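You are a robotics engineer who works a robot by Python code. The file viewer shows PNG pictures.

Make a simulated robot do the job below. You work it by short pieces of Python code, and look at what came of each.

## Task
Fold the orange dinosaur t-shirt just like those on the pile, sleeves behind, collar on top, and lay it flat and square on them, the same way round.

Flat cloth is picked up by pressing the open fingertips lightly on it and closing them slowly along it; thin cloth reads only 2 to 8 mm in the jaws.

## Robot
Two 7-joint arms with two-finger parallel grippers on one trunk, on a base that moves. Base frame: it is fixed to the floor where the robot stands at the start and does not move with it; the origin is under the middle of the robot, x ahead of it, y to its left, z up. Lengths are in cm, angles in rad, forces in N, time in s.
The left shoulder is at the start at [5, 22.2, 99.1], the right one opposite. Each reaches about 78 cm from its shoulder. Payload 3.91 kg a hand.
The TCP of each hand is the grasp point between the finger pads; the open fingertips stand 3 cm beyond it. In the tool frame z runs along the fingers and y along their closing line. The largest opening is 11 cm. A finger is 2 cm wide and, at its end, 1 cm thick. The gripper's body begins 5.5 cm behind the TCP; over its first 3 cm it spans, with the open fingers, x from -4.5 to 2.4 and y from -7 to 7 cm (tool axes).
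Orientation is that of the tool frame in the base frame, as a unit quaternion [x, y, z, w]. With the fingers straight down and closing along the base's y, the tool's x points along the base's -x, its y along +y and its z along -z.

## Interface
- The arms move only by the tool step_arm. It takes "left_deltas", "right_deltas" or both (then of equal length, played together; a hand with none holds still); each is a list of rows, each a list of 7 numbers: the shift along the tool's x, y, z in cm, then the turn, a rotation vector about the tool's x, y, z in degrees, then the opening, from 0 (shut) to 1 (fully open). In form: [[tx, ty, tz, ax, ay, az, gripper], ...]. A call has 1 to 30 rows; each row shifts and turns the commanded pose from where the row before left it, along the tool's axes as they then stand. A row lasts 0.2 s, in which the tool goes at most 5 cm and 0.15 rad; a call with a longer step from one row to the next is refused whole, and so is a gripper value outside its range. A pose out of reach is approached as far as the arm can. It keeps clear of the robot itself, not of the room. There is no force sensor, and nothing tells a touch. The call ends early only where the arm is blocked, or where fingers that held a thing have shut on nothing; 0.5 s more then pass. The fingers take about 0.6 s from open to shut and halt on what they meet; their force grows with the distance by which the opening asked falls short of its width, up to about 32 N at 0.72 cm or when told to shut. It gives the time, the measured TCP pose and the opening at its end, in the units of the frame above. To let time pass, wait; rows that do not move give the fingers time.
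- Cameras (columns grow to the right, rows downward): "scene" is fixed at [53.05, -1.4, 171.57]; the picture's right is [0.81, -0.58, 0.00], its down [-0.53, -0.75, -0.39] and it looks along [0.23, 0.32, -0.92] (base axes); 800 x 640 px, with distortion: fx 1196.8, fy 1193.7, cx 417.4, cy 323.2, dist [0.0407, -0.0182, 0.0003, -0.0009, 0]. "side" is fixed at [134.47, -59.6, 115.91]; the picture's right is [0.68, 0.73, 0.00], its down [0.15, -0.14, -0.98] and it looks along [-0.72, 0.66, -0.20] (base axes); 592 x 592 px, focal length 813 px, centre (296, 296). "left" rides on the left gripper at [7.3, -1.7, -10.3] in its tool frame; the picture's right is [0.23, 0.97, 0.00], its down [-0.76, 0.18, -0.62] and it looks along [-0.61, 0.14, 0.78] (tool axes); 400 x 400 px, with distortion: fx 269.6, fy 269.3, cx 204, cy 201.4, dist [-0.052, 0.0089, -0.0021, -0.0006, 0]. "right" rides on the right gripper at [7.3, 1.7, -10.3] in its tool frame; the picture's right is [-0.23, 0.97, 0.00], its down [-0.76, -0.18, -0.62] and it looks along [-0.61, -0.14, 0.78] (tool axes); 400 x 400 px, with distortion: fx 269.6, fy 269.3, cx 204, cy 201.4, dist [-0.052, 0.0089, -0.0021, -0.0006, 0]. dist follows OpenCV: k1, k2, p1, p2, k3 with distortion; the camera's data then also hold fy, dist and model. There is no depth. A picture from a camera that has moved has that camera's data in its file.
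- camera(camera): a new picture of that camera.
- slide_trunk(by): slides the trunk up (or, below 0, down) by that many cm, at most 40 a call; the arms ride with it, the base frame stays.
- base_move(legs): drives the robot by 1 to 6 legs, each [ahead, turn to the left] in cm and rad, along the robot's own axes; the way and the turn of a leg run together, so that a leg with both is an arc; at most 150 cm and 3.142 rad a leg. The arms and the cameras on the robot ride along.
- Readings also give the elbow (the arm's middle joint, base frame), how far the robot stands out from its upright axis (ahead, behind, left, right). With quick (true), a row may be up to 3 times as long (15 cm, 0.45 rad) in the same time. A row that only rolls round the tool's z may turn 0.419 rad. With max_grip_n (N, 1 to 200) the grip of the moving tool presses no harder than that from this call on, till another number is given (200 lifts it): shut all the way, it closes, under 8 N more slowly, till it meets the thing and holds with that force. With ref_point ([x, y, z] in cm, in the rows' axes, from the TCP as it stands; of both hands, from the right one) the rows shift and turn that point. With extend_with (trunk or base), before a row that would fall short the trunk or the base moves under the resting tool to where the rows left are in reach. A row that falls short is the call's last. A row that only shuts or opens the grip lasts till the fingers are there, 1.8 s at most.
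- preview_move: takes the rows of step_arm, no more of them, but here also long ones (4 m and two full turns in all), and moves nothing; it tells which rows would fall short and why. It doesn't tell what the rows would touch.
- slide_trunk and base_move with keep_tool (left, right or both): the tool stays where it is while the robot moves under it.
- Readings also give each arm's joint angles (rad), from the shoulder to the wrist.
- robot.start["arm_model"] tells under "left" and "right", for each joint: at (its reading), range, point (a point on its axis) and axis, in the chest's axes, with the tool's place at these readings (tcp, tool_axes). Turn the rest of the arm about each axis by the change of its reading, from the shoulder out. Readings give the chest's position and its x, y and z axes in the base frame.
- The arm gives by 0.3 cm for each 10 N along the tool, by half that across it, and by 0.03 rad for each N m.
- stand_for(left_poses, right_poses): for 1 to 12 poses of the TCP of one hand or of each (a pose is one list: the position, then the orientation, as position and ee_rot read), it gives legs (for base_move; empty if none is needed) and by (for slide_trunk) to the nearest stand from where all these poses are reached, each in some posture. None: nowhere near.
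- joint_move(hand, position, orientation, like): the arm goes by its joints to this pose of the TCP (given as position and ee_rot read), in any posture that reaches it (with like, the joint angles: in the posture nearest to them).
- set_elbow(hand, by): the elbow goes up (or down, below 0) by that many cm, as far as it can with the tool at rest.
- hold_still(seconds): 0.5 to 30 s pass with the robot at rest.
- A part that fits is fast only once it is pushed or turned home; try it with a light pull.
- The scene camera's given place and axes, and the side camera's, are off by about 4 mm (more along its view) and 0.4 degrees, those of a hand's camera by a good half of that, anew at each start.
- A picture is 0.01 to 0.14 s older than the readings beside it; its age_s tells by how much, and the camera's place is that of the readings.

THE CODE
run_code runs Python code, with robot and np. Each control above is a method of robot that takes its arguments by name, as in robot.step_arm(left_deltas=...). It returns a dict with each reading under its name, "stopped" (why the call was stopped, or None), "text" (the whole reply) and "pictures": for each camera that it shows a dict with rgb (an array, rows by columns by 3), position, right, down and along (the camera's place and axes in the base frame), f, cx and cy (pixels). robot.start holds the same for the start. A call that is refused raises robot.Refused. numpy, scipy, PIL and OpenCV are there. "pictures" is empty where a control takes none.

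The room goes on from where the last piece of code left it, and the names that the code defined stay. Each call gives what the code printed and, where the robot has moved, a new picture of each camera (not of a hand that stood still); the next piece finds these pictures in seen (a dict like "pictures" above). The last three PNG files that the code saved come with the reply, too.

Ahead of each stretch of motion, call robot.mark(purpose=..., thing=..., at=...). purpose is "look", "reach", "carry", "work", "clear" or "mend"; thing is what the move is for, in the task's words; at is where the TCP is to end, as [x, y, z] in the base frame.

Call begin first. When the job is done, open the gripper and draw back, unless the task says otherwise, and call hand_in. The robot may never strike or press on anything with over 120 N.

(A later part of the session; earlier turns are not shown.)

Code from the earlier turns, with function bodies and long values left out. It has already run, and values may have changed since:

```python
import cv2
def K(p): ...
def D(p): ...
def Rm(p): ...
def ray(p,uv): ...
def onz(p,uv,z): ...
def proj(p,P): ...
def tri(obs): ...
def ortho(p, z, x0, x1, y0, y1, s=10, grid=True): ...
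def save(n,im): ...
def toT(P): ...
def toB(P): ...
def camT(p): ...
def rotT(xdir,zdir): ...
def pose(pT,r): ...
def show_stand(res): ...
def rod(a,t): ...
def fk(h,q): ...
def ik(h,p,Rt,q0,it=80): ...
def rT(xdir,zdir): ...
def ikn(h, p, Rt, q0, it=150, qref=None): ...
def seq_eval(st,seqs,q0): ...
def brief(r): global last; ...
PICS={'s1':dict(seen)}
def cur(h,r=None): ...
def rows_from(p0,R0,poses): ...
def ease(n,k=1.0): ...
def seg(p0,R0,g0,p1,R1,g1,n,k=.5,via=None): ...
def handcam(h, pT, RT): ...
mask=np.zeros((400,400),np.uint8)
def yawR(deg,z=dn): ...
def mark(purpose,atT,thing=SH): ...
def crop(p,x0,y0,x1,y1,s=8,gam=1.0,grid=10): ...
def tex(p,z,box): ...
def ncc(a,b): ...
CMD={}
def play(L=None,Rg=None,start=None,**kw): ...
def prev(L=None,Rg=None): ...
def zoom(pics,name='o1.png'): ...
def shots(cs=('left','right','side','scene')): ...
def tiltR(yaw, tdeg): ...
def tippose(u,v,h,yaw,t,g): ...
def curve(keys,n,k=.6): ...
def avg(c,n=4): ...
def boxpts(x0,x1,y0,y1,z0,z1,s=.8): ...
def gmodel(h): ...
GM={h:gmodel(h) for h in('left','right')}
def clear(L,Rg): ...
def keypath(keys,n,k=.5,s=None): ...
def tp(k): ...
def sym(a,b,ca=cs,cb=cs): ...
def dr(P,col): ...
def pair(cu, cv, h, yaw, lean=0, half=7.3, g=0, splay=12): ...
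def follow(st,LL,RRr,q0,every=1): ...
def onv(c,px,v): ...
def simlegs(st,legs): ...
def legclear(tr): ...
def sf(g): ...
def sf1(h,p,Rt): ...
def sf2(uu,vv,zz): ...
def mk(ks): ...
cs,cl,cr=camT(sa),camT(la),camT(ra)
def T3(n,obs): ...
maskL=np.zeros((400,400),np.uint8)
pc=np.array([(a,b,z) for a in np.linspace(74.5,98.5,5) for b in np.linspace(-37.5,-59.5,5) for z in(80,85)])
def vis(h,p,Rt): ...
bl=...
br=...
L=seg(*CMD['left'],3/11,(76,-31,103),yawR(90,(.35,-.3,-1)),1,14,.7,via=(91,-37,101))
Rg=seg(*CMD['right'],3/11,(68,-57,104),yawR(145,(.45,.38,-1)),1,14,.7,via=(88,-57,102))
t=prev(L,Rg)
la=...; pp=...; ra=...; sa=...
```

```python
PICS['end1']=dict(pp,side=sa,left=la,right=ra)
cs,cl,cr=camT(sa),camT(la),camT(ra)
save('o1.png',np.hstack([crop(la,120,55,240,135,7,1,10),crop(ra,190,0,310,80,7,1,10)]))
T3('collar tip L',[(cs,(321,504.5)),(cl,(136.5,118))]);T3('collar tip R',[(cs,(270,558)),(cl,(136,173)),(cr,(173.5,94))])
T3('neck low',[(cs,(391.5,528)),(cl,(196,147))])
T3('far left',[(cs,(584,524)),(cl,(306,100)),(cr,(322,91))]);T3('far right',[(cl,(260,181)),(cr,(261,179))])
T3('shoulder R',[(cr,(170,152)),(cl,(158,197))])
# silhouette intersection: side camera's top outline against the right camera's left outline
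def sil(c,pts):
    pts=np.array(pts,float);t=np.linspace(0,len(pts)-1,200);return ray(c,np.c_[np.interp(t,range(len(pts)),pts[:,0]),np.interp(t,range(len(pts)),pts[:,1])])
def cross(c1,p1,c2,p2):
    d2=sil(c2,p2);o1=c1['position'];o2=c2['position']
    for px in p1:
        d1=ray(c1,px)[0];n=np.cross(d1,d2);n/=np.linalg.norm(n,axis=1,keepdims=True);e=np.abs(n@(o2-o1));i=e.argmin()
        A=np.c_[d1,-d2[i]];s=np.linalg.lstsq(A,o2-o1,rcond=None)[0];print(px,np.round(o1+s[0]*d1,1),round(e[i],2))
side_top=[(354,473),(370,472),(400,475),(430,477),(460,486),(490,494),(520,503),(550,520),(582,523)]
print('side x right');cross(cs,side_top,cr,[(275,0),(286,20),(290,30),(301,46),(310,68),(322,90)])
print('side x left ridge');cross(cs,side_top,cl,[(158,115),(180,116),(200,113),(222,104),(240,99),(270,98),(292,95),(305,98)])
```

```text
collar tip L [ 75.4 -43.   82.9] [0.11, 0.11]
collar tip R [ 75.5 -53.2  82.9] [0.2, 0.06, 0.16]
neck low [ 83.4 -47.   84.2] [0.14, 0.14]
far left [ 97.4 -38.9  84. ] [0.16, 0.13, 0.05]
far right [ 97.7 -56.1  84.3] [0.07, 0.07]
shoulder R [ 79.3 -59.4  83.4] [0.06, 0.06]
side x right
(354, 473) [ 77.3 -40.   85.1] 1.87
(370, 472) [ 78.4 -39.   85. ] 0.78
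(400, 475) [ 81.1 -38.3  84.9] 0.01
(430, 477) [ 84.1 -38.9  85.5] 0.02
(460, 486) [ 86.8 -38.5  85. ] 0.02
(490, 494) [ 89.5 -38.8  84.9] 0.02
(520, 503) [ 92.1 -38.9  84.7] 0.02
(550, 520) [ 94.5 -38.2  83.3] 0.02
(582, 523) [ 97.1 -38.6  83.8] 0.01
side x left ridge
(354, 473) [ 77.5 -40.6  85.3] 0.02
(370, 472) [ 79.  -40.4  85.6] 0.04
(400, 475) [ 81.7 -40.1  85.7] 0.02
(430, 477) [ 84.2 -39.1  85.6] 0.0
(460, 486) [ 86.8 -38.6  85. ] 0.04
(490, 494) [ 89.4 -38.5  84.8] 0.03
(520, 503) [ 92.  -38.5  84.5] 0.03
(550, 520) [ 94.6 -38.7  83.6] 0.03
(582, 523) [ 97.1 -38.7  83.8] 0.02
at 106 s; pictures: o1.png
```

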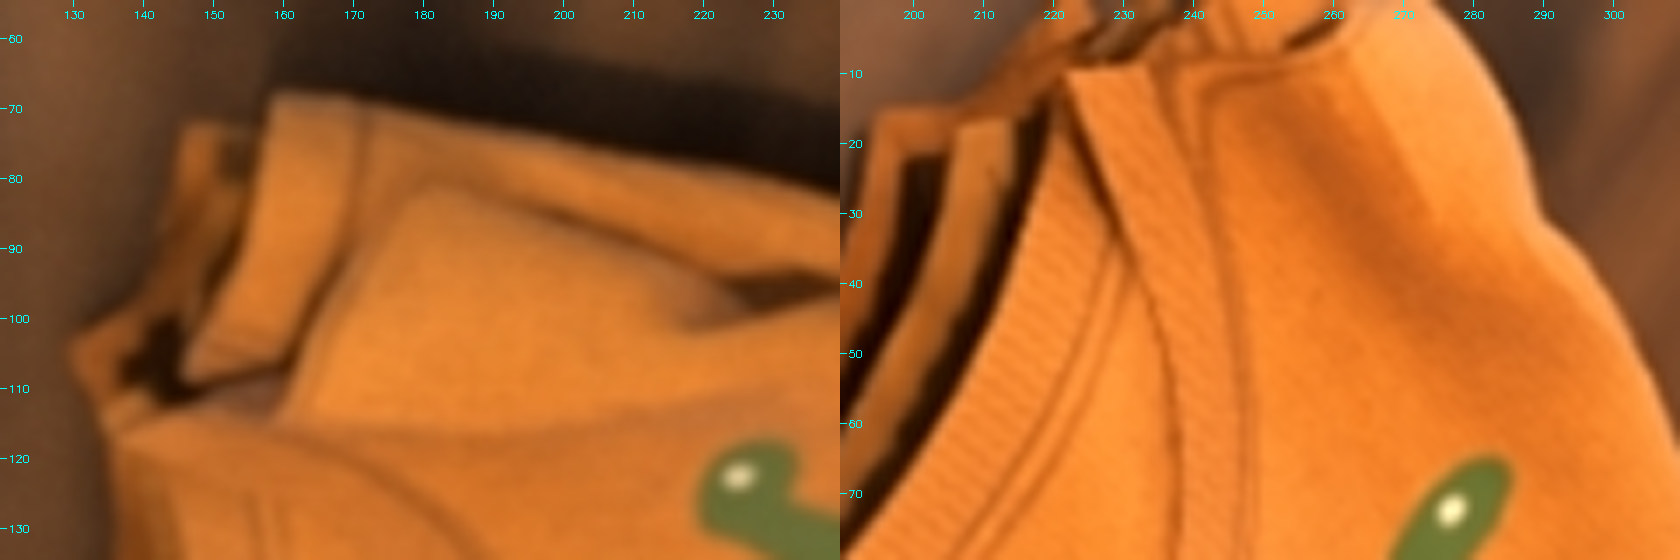

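```python
print(np.round(cl['position'],1),np.round(cr['position'],1))
for z in(81.3,82,82.7): print(z,'left outline',np.round(onz(cl,[(158.5,68),(190,73),(220,78.5),(250,86),(280,90)],z)[:,:2],1).tolist())
for z in(82.8,83.5): print(z,'wall corner',np.round(onz(cl,[(181,81),(224,97),(146,108)],z)[:,:2],1).tolist())
for z in(82,83.5): print(z,'right outline',np.round(onz(cr,[(161.5,145),(170,152),(200,162),(230,172),(258,181)],z)[:,:2],1).tolist())
PIT=np.radians(30)
def spat(h,u,v,z,w=7.0,pit=PIT):
    # (u,v,z): the lower, outer edge of the lower fingertip
    s=1 if h=='left' else -1
    Rt=rT([1,0,0],[0,-s*np.cos(pit),-np.sin(pit)])
    return (np.array([u,v,z])-Rt@np.array([0,-s*(w/2+1.0),3.0]),Rt,w/11)
hl=spat('left',79.8,-34.5,83.0);hr=spat('right',80.2,-62.0,83.0);print(hl[0],hr[0])
L=seg(*CMD['left'],1,*hl,22,.35,via=(78,-27,96));Rg=seg(*CMD['right'],1,*hr,22,.35,via=(75,-68,97))
for q_,h in((L,'left'),(Rg,'right')):
    rw=np.array(rows_from(*CMD[h],q_));print(np.linalg.norm(rw[:,:3],axis=1).max(),np.linalg.norm(rw[:,3:6],axis=1).max(),'lowest',min((GM[h]@p[1].T+p[0])[:,2].min() for p in q_))
print(clear(L,Rg));prev(L,Rg)
L2=L+[spat('left',79.8,-43.5,82.1),spat('left',72,-43.5,82.6)];R2=Rg+[spat('right',80.2,-55,82.1),spat('right',72,-55,82.6)]
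prev(L2,R2);print(clear(L2[-2:],R2[-2:]))
q0={h:last[h+'_joint angles'] for h in('left','right')}
q1=follow((37.4,-45.7,.016,108.2),L2,R2,q0,7)
```

```text
[ 71.6 -21.1 109.9] [ 59.  -54.4 112.8]
81.3 left outline [[78.0, -37.4], [81.7, -37.8], [85.7, -38.3], [90.2, -39.1], [95.0, -39.4]]
82 left outline [[77.8, -37.0], [81.5, -37.4], [85.3, -37.8], [89.7, -38.6], [94.4, -39.0]]
82.7 left outline [[77.7, -36.6], [81.2, -36.9], [85.0, -37.4], [89.2, -38.2], [93.8, -38.5]]
82.8 wall corner [[80.3, -37.9], [86.2, -39.8], [76.6, -41.6]]
83.5 wall corner [[80.1, -37.5], [85.8, -39.3], [76.5, -41.1]]
82 right outline [[78.5, -59.3], [80.2, -59.6], [85.7, -58.9], [92.5, -57.9], [100.3, -56.8]]
83.5 right outline [[77.5, -59.1], [79.2, -59.4], [84.4, -58.7], [90.8, -57.8], [98.3, -56.7]]
[ 79.8        -34.15192379  88.39711432] [ 80.2        -62.34807621  88.39711432]
0.872399175038335 4.797396536980685 lowest 83.0
1.1789962226224615 8.56648164433274 lowest 83.0
[20.2 21.1 22.2 23.1 23.6 23.9 24.1 24.8 26.  27.2 27.9 27.3 26.3 25.3
 24.2 23.1 22.2 21.3 20.5 19.8 19.2 18.5]
preview: every row is in reach
preview: every row is in reach
[2.5 2.5]
left 0 [ 76.1 -30.8 102.6] err 0.0 d 30.2 mg 0.32 [ 2.16  0.99 -1.8   2.2  -1.35  1.19  2.68] elb [ 57.   1. 118.]
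left 7 [ 77.3 -29.6  98.2] err 0.0 d 29.5 mg 0.29 [ 1.59  1.2  -1.41  2.23 -1.47  1.02  2.07] elb [ 54.   4. 109.]
left 14 [ 78.7 -31.   92.7] err 0.0 d 33.9 mg 0.47 [ 1.17  1.17 -1.23  2.05 -1.19  0.83  1.1 ] elb [ 54.   4. 104.]
left 21 [ 79.8 -34.2  88.4] err 0.0 d 39.6 mg 0.71 [ 0.96  0.97 -1.13  1.8  -1.    0.95  0.43] elb [57.  0. 98.]
left 23 [ 72.  -43.2  88. ] err 0.0 d 32.0 mg 0.39 [ 0.98  0.9  -1.29  2.13 -1.38  0.68  0.87] elb [59. -1. 97.]
right 0 [ 68.4 -57.7 103.6] err 0.02 d 22.7 mg 0.03 [ 1.98  1.03 -1.41  2.48 -1.39  1.35 -0.88] elb [ 59. -92. 115.]
right 7 [ 72.5 -62.5  99.1] err 0.0 d 29.9 mg 0.3 [ 1.77  1.18 -1.48  2.21 -1.19  1.33 -0.64] elb [ 56. -94. 111.]
right 14 [ 77.1 -64.2  93.2] err 0.0 d 37.7 mg 0.63 [ 1.39  1.19 -1.41  1.88 -0.94  1.22 -0.22] elb [ 56. -94. 106.]
right 21 [ 80.2 -62.3  88.4] err 0.0 d 40.3 mg 0.75 [ 1.07  1.14 -1.28  1.76 -0.78  0.97  0.22] elb [ 56. -94. 102.]
right 23 [ 72.  -55.3  88. ] err 0.0 d 31.4 mg 0.36 [ 1.    1.18 -1.32  2.15 -1.04  0.69  0.51] elb [ 55. -94. 102.]
at 106 s; pictures: scene, side
```

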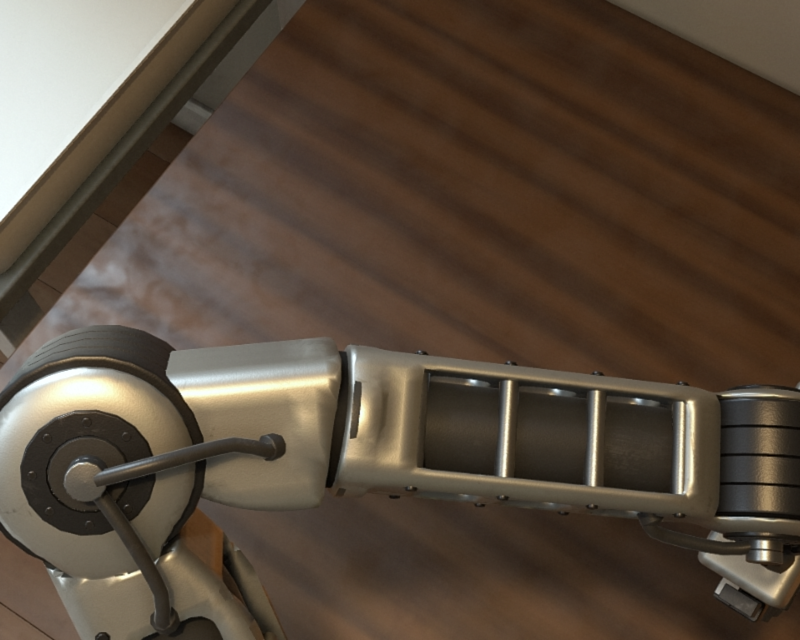

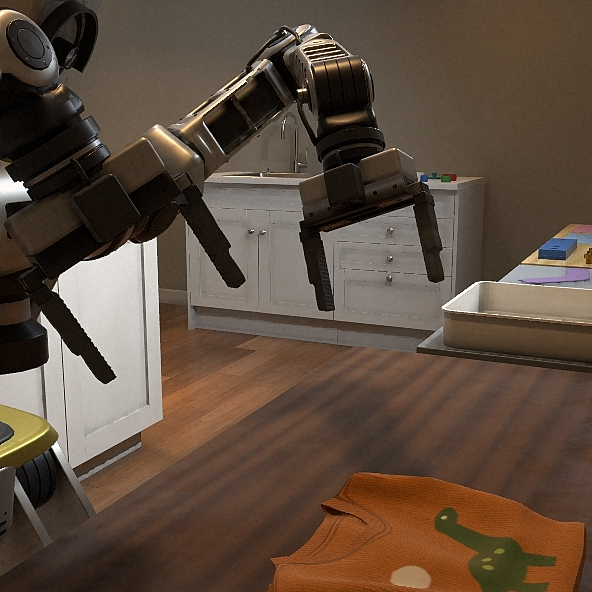

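```python
L=seg(*CMD['left'],1,*hl,23,.35,via=(78,-27,96));Rg=seg(*CMD['right'],1,*hr,23,.35,via=(75,-68,97))
mark('mend',hr[0]);r=play(L,Rg,start='cmd')
pp=shots();sa=avg('side');la=avg('left');ra=avg('right')
save('o1.png',crop(la,0,0,400,280,3,.8,20));save('o2.png',crop(ra,0,0,400,280,3,.8,20))
```

```text
stopped None t 110.9
left T [ 79.78 -34.13  88.36] x [ 1.  0. -0.] z [ 0.   -0.87 -0.5 ] open 7.1 q [1.447, 1.004, -1.754, 1.799, -0.616, 0.747, 0.178] elb [ 59.   1. 106.]
right T [ 80.12 -62.39  88.35] x [ 1.  0. -0.] z [-0.    0.87 -0.5 ] open 6.91 q [1.374, 1.157, -1.66, 1.766, -0.611, 0.892, 0.103] elb [ 57. -94. 105.]
base T [ 37.6 -45.4] 0.016 chest [51.79, -28.34, 108.08] out [53.0, 29.0, 53.0, 55.0]
at 111 s; pictures: scene, right, left, side, o1.png, o2.png
```

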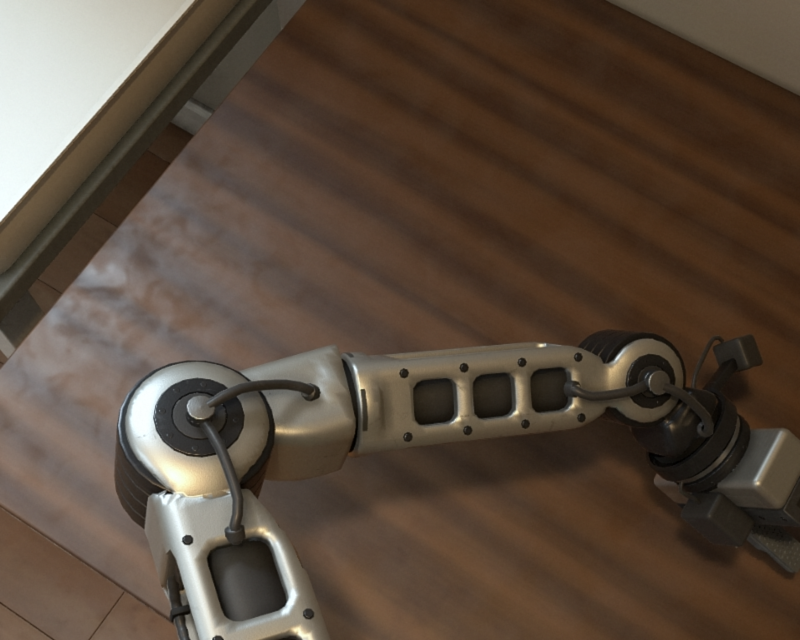

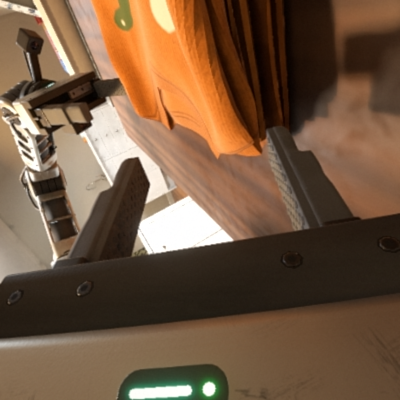

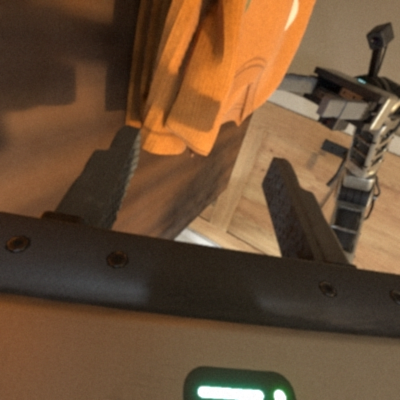

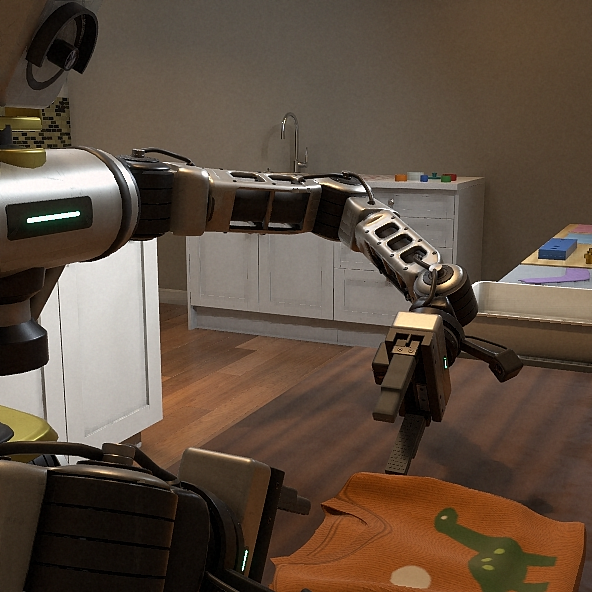

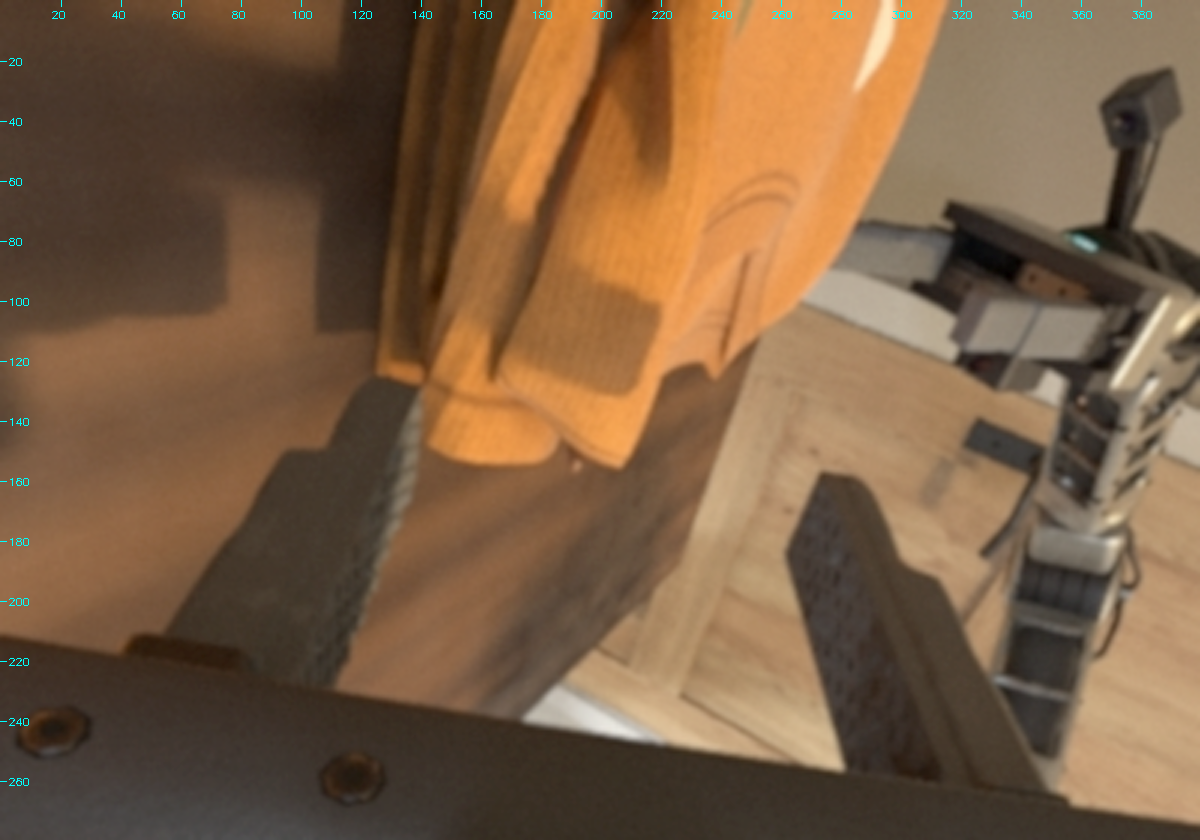

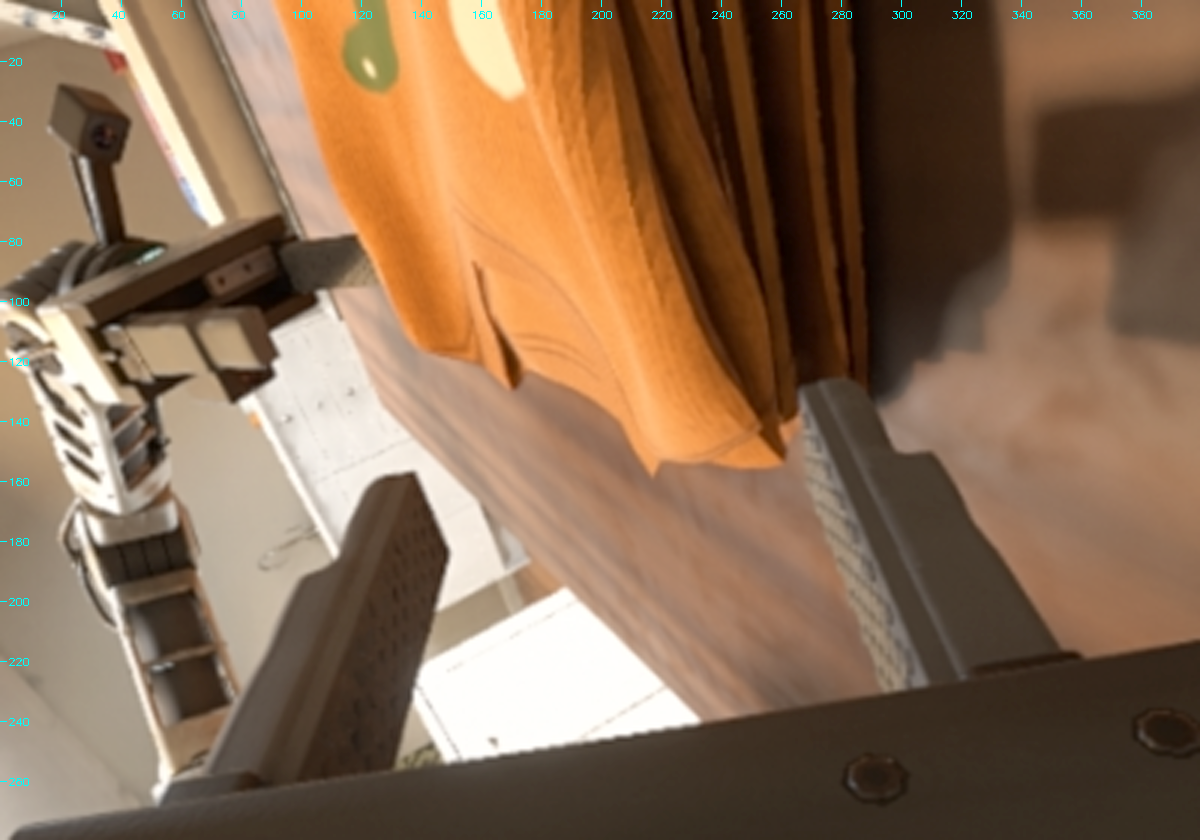

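```python
PICS['tuck0']=dict(pp,side=sa,left=la,right=ra)
E=PICS['end1'];l0,r0=camT(E['left']),camT(E['right']);l1,r1=camT(la),camT(ra)
T3('hem corner L',[(l1,(142.5,149)),(l0,(158.5,68))]);T3('hem seam L',[(l1,(142,127)),(l0,(171,70))])
T3('wall corner',[(l1,(167,123)),(l0,(181,81))]);T3('ridge corner',[(l1,(207,155)),(l0,(161.5,113)),(camT(sa),(354,474))])
T3('hem corner R',[(r1,(261,154)),(r0,(161.5,145))]);T3('shoulder R',[(r1,(252,142)),(r0,(170,152))])
T3('collar R',[(r1,(218,158)),(r0,(173.5,94))])
def vplane(c,v,u0=73,u1=92,z0=77,z1=89,s=45):
    X,Zz=np.meshgrid(np.arange(u0,u1,1/s),np.arange(z1,z0,-1/s))
    uv=proj(c,np.c_[X.ravel(),np.full(X.size,v),Zz.ravel()]).reshape(X.shape+(2,)).astype(np.float32)
    im=cv2.remap(c['rgb'],uv[...,0],uv[...,1],cv2.INTER_CUBIC);im=np.ascontiguousarray(((im/255.)**.7*255).astype(np.uint8));ov=im.copy()
    for z in range(z0,z1): cv2.line(ov,(0,int((z1-z)*s)),(im.shape[1],int((z1-z)*s)),(255,255,255),1);cv2.putText(im,str(z),(2,int((z1-z)*s)-2),0,.45,(0,255,255),1)
    for u in range(u0+1,u1,2): cv2.line(ov,(int((u-u0)*s),0),(int((u-u0)*s),im.shape[0]),(255,255,255),1);cv2.putText(im,str(u),(int((u-u0)*s)+2,12),0,.45,(0,255,255),1)
    return cv2.addWeighted(im,.75,ov,.25,0)
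save('o1.png',np.vstack([vplane(l1,-37.6),vplane(r1,-59.0)]))
```

```text
hem corner L [ 77.9 -37.   82.2] [0.16, 0.16]
hem seam L [ 79.3 -37.2  81.9] [0.07, 0.07]
wall corner [ 80.1 -37.5  83.5] [0.07, 0.07]
ridge corner [ 77.7 -40.5  85.3] [0.12, 0.25, 0.23]
hem corner R [ 78.1 -59.2  82.6] [0.03, 0.03]
shoulder R [ 79.3 -59.4  83.3] [0.05, 0.05]
collar R [ 75.7 -53.2  82.9] [0.05, 0.05]
at 111 s; pictures: o1.png
```

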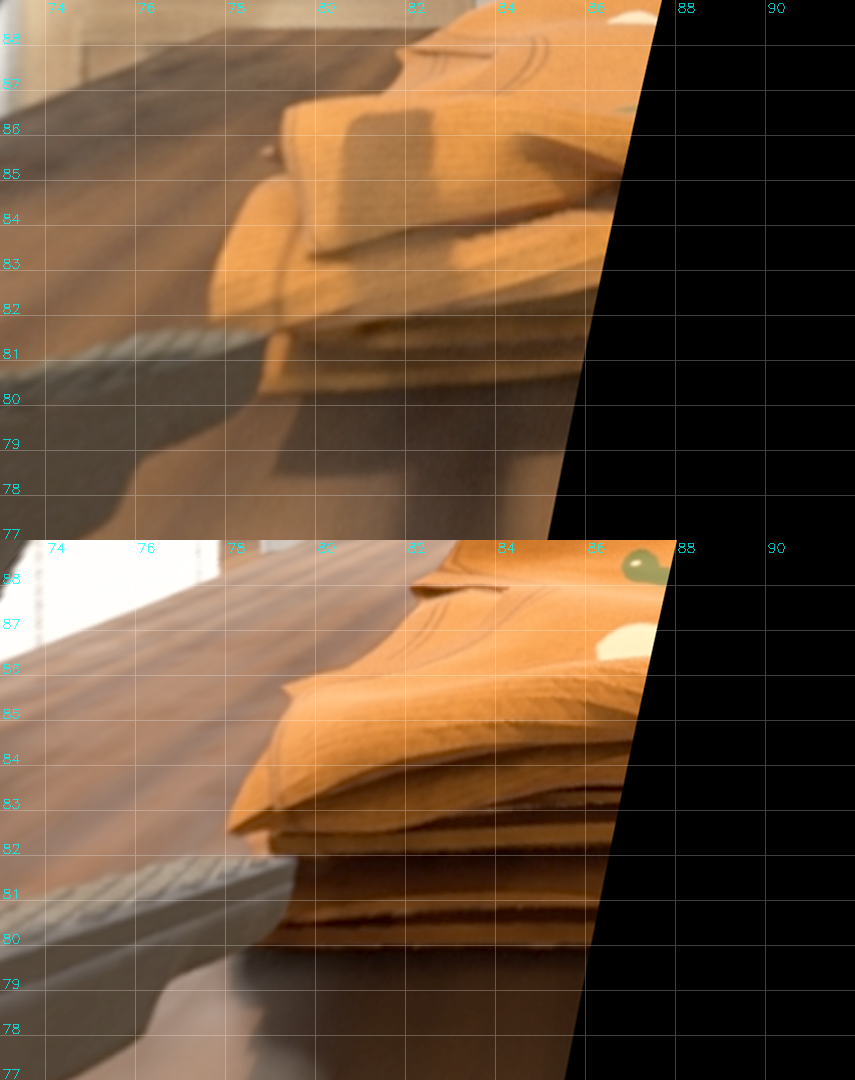

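```python
kl=keypath([(79.8,-34.5,83.0),(80.7,-36.3,83.05),(80.8,-37.5,82.95),(80.8,-39,82.6),(80.8,-40.5,82.25)],12,.4)
kr=keypath([(80.2,-62,83.0),(80.6,-60.6,83.0),(80.6,-59.5,82.9),(80.6,-58.4,82.6),(80.6,-57.3,82.3)],12,.4)
L=[spat('left',*k) for k in kl];Rg=[spat('right',*k) for k in kr]
mark('mend',L[-1][0]);r=play(L,Rg,start='cmd');print('cmd',L[-1][0],Rg[-1][0])
def look():
    global pp,sa,la,ra
    pp=shots();sa=avg('side',2);la=avg('left',3);ra=avg('right',3)
    save('o1.png',np.hstack([crop(la,80,0,320,220,3,.8,20),crop(ra,80,0,320,220,3,.8,20)]));save('o2.png',crop(sa,230,400,592,592,3,.6,20))
look()
```

```text
stopped None t 113.9
left T [ 80.79 -39.86  87.8 ] x [1. 0. 0.] z [ 0.   -0.86 -0.51] open 7.1 q [1.47, 0.831, -1.799, 1.765, -0.654, 0.625, 0.267] elb [ 63.  -2. 106.]
right T [ 80.58 -57.75  87.82] x [ 1. -0.  0.] z [ 0.    0.86 -0.5 ] open 6.86 q [1.367, 1.049, -1.674, 1.785, -0.665, 0.775, 0.183] elb [ 59. -92. 105.]
base T [ 37.6 -45.4] 0.016 chest [51.74, -28.33, 108.33] out [54.0, 29.0, 50.0, 53.0]
cmd [ 80.8        -40.15192379  87.64711432] [ 80.6        -57.64807621  87.69711432]
at 114 s; pictures: scene, right, left, side, o1.png, o2.png
```

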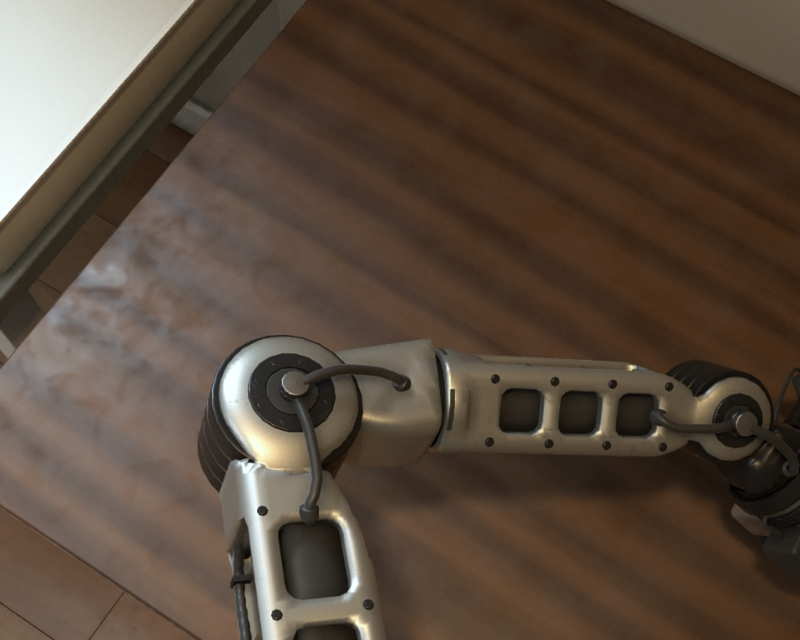

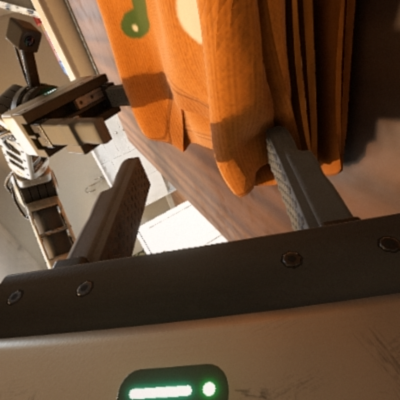

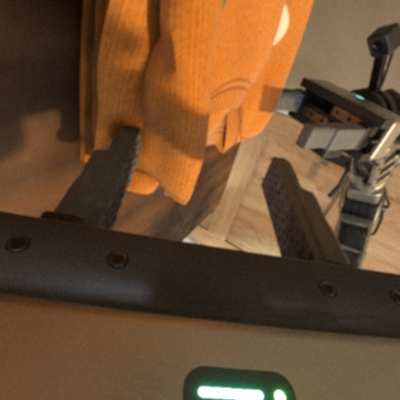

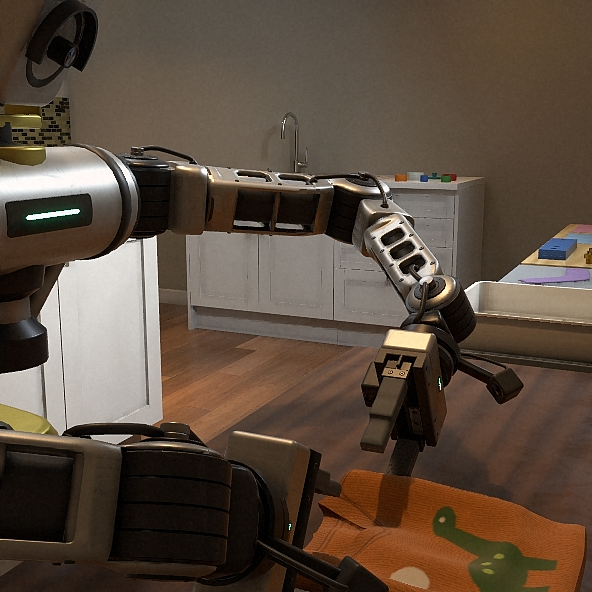

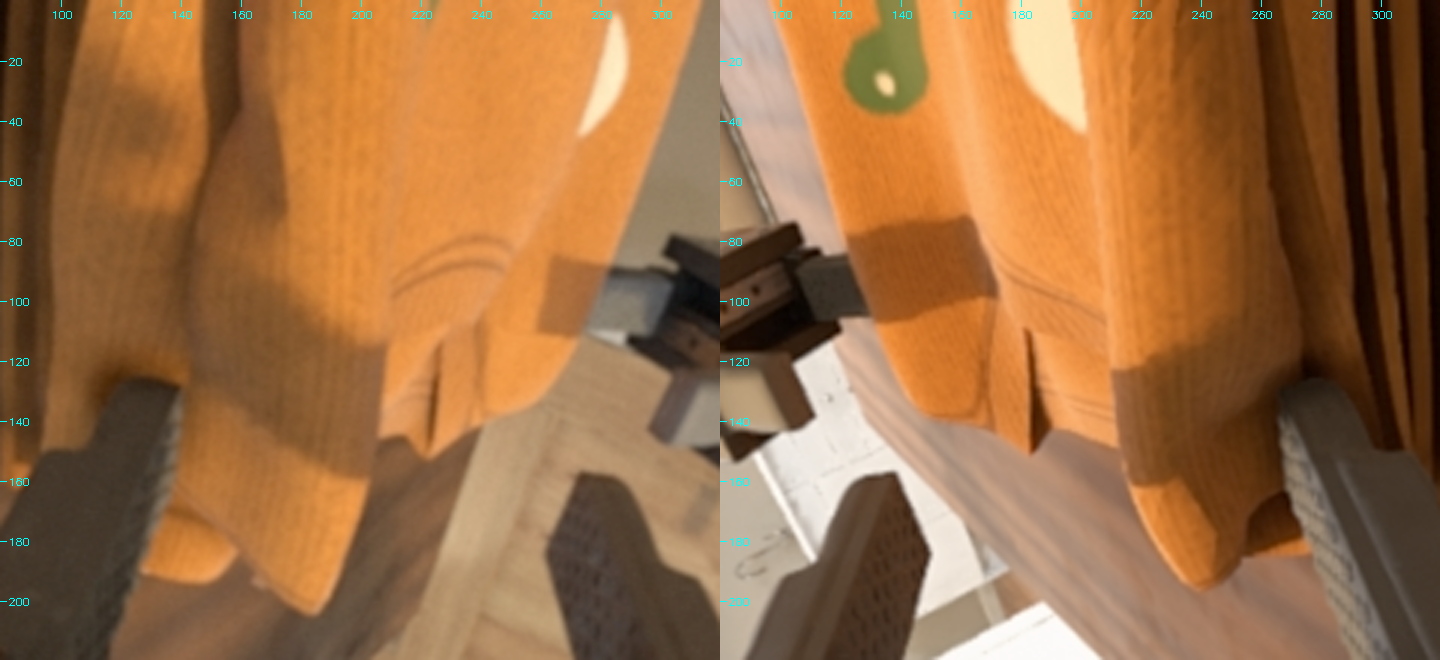

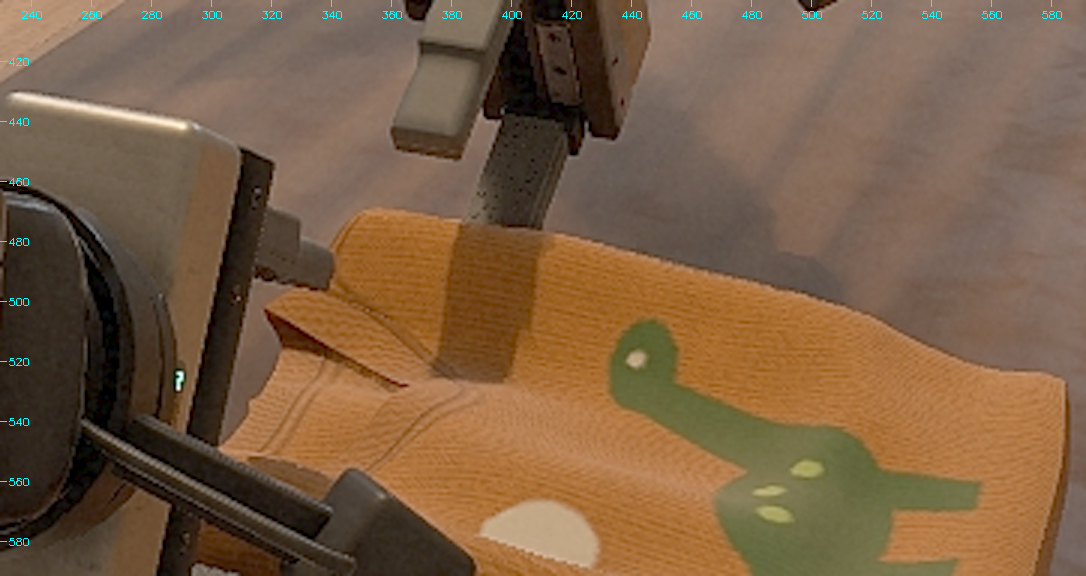

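```python
PICS['tuck1']=dict(pp,side=sa,left=la,right=ra)
l1,r1,s1=camT(la),camT(ra),camT(sa)
T3('ridge corner L',[(l1,(185,203)),(s1,(349,471)),(r1,(144,135))])
T3('shoulder R',[(r1,(240,195)),(l1,(255,135))])
T3('collar L',[(l1,(223,152)),(s1,(318.5,503)),(r1,(183,150))])
T3('eye',[(s1,(442,519.5)),(r1,(134.5,27))])
save('o1.png',np.vstack([vplane(l1,-39),vplane(r1,-58.0)]))
save('o2.png',np.hstack([crop(la,60,0,220,220,4,.6,20),crop(ra,200,0,360,220,4,.6,20)]))
print(np.round(l1['position'],1),np.round(r1['position'],1))
for z in(81.5,82.2):print(z,np.round(onz(l1,[(96,130),(96,90),(100,50),(110,10)],z),1).tolist(),np.round(onz(r1,[(303,148),(293,110),(285,60),(278,10)],z),1).tolist())
```

```text
ridge corner L [ 77.7 -41.7  86.1] [0.03, 0.32, 0.33]
shoulder R [ 77.7 -56.   85.1] [0.06, 0.06]
collar L [ 78.  -48.5  85.3] [0.43, 0.74, 0.32]
eye [ 86.9 -45.   84.7] [0.06, 0.06]
[ 88.  -30.1  91.5] [ 87.8 -67.3  91.5]
81.5 [[81.2, -39.1, 81.5], [83.3, -39.1, 81.5], [85.0, -39.3, 81.5], [86.5, -39.8, 81.5]] [[79.8, -57.6, 81.5], [81.9, -56.9, 81.5], [84.3, -56.5, 81.5], [86.4, -56.2, 81.5]]
82.2 [[81.7, -38.4, 82.2], [83.6, -38.5, 82.2], [85.2, -38.7, 82.2], [86.6, -39.1, 82.2]] [[80.4, -58.3, 82.2], [82.3, -57.6, 82.2], [84.6, -57.3, 82.2], [86.5, -57.0, 82.2]]
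at 114 s; pictures: o1.png, o2.png
```

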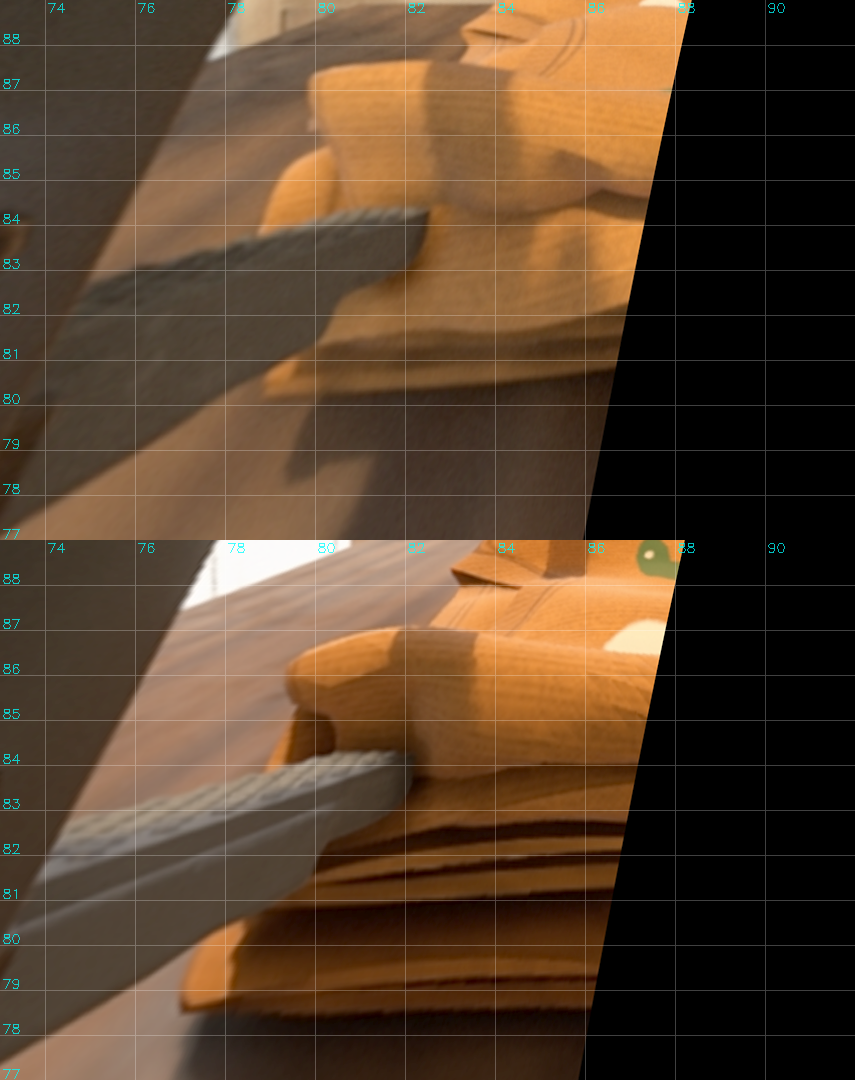

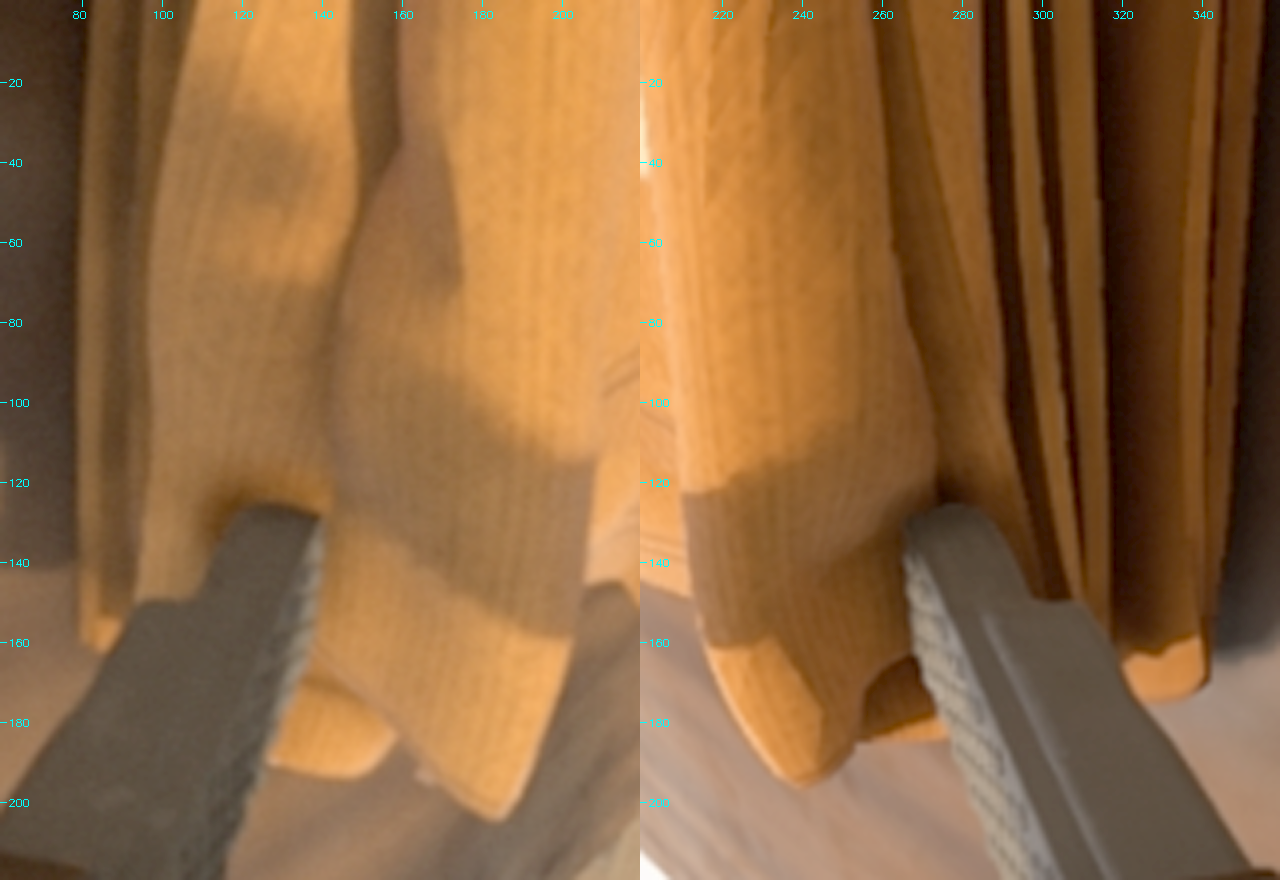

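```python
kl=keypath([(80.8,-40.5,82.25),(80.8,-41.3,82.4),(80.8,-42.4,82.45)],5,.5)
kr=keypath([(80.6,-57.3,82.3),(80.6,-57.0,82.4),(80.6,-56.5,82.45)],5,.5)
L=[spat('left',*k) for k in kl];Rg=[spat('right',*k) for k in kr]
mark('mend',L[-1][0]);r=play(L,Rg,start='cmd');print('cmd',L[-1][0],Rg[-1][0])
look();PICS['tuck2']=dict(pp,side=sa,left=la,right=ra)
```

```text
stopped None t 115.5
left T [ 80.71 -41.95  87.88] x [ 1. -0. -0.] z [-0.01 -0.86 -0.5 ] open 7.1 q [1.478, 0.778, -1.808, 1.765, -0.665, 0.583, 0.304] elb [ 64.  -3. 106.]
right T [ 80.59 -56.9   87.9 ] x [ 1. -0.  0.] z [ 0.    0.86 -0.5 ] open 6.91 q [1.372, 1.03, -1.677, 1.789, -0.674, 0.759, 0.204] elb [ 60. -92. 105.]
base T [ 37.6 -45.4] 0.016 chest [51.77, -28.33, 108.32] out [54.0, 29.0, 48.0, 53.0]
cmd [ 80.8        -42.05192379  87.84711432] [ 80.6        -56.84807621  87.84711432]
at 116 s; pictures: scene, right, left, side, o1.png, o2.png
```

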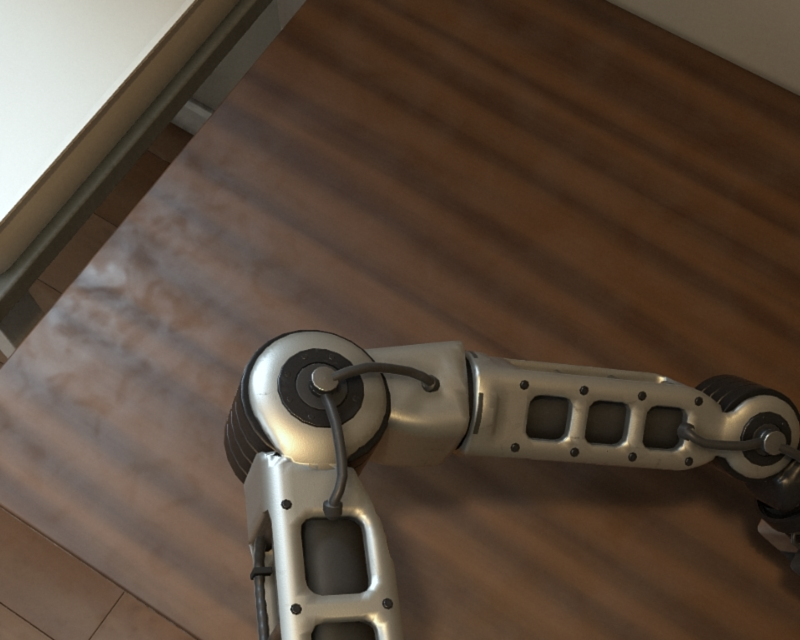

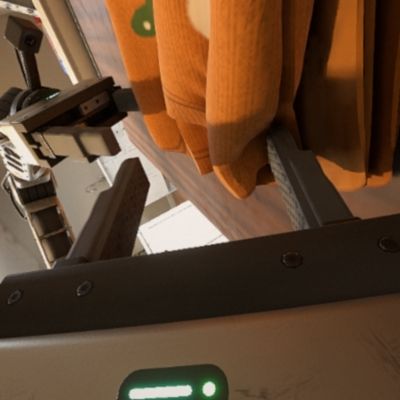

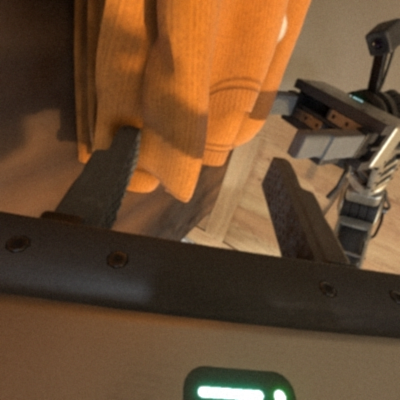

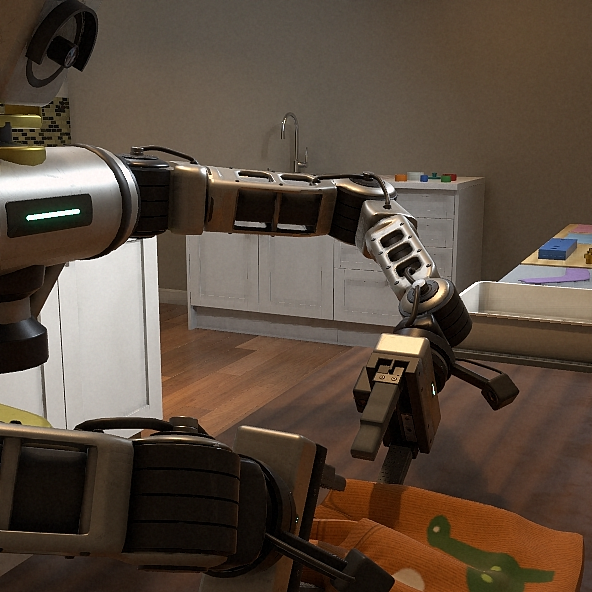

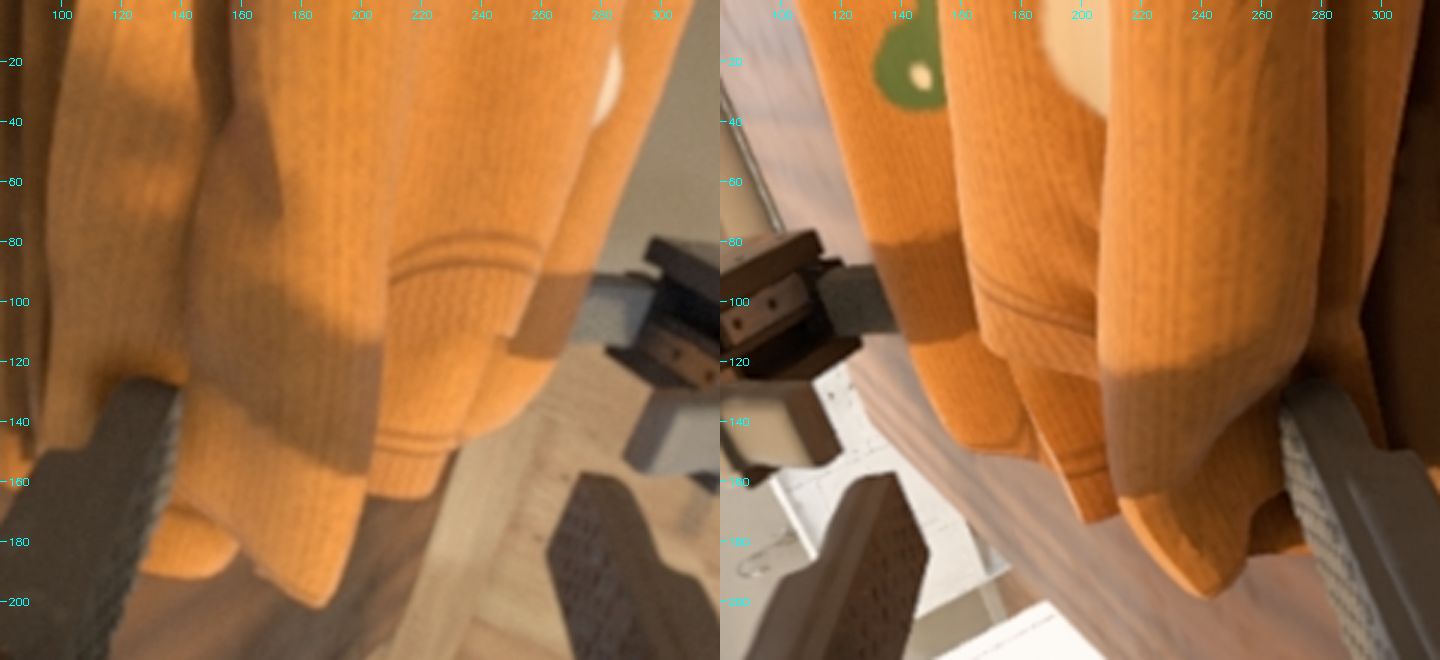

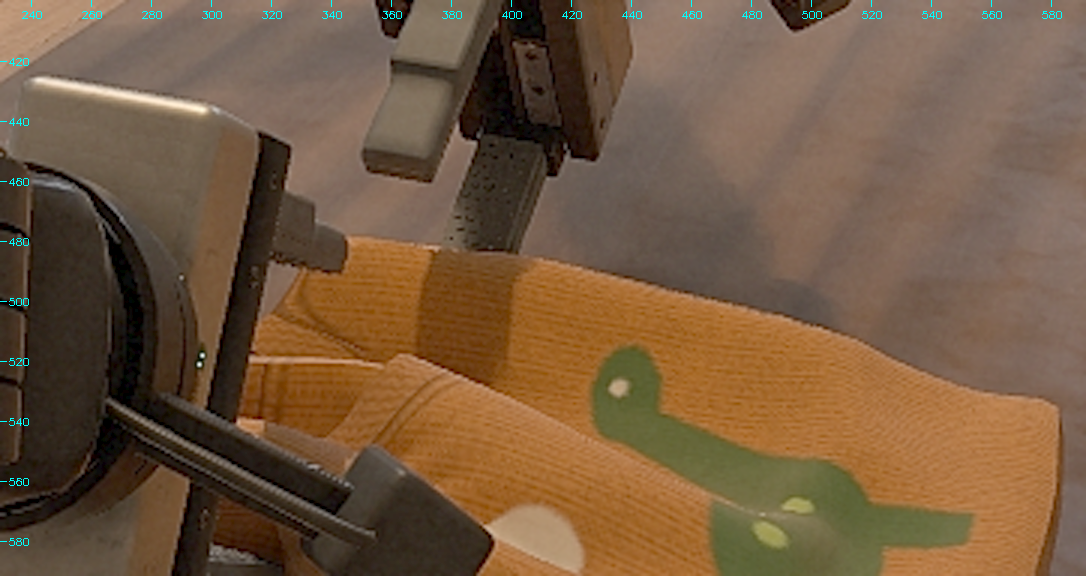

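```python
for k,pl,pr_ in(('tuck0',(125.5,124),None),('tuck1',(80.5,160),(341,172)),('tuck2',(78,161),(388,183))):
    q=PICS[k]
    for z in(78.3,78.8):
        print(k,z,'lower shirt L corner',np.round(onz(camT(q['left']),pl,z),1),'R corner',None if pr_ is None else np.round(onz(camT(q['right']),pr_,z),1))
T3('lower L corner at first',[(camT(PICS['tuck0']['left']),(125.5,124)),(l0,(146,73))])
for k,px in(('tuck0',(584,524)),('tuck1',(584,526)),('tuck2',(582,535.5))): print(k,'my far-left corner',np.round(onz(camT(PICS[k]['side']),px,84),1))
save('o1.png',np.hstack([crop(PICS[k]['left'],60,0,200,220,3,.55,20) for k in('tuck0','tuck1','tuck2')]))
save('o2.png',np.hstack([crop(PICS[k]['right'],240,0,400,220,3,.55,20) for k in('tuck0','tuck1','tuck2')]))
save('o3.png',np.vstack([np.hstack([((ortho(camT(PICS[k][h]),78.5,72,90,*rg,20)/255.)**.6*255).astype(np.uint8) for k in('tuck0','tuck1','tuck2')]) for h,rg in(('left',(-48,-30)),('right',(-67,-49)))]))
```

```text
tuck0 78.3 lower shirt L corner [[ 77.4 -39.9  78.3]] R corner None
tuck0 78.8 lower shirt L corner [[ 77.7 -39.4  78.8]] R corner None
tuck1 78.3 lower shirt L corner [[ 77.3 -40.6  78.3]] R corner [[ 76.7 -57.8  78.3]]
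tuck1 78.8 lower shirt L corner [[ 77.7 -40.2  78.8]] R corner [[ 77.1 -58.2  78.8]]
tuck2 78.3 lower shirt L corner [[ 77.1 -42.6  78.3]] R corner [[ 77.2 -60.   78.3]]
tuck2 78.8 lower shirt L corner [[ 77.5 -42.2  78.8]] R corner [[ 77.6 -60.2  78.8]]
lower L corner at first [ 77.2 -40.   78.1] [0.08, 0.08]
tuck0 my far-left corner [[ 97.3 -39.2  84. ]]
tuck1 my far-left corner [[ 97.4 -39.5  84. ]]
tuck2 my far-left corner [[ 97.4 -41.3  84. ]]
at 116 s; pictures: o1.png, o2.png, o3.png
```

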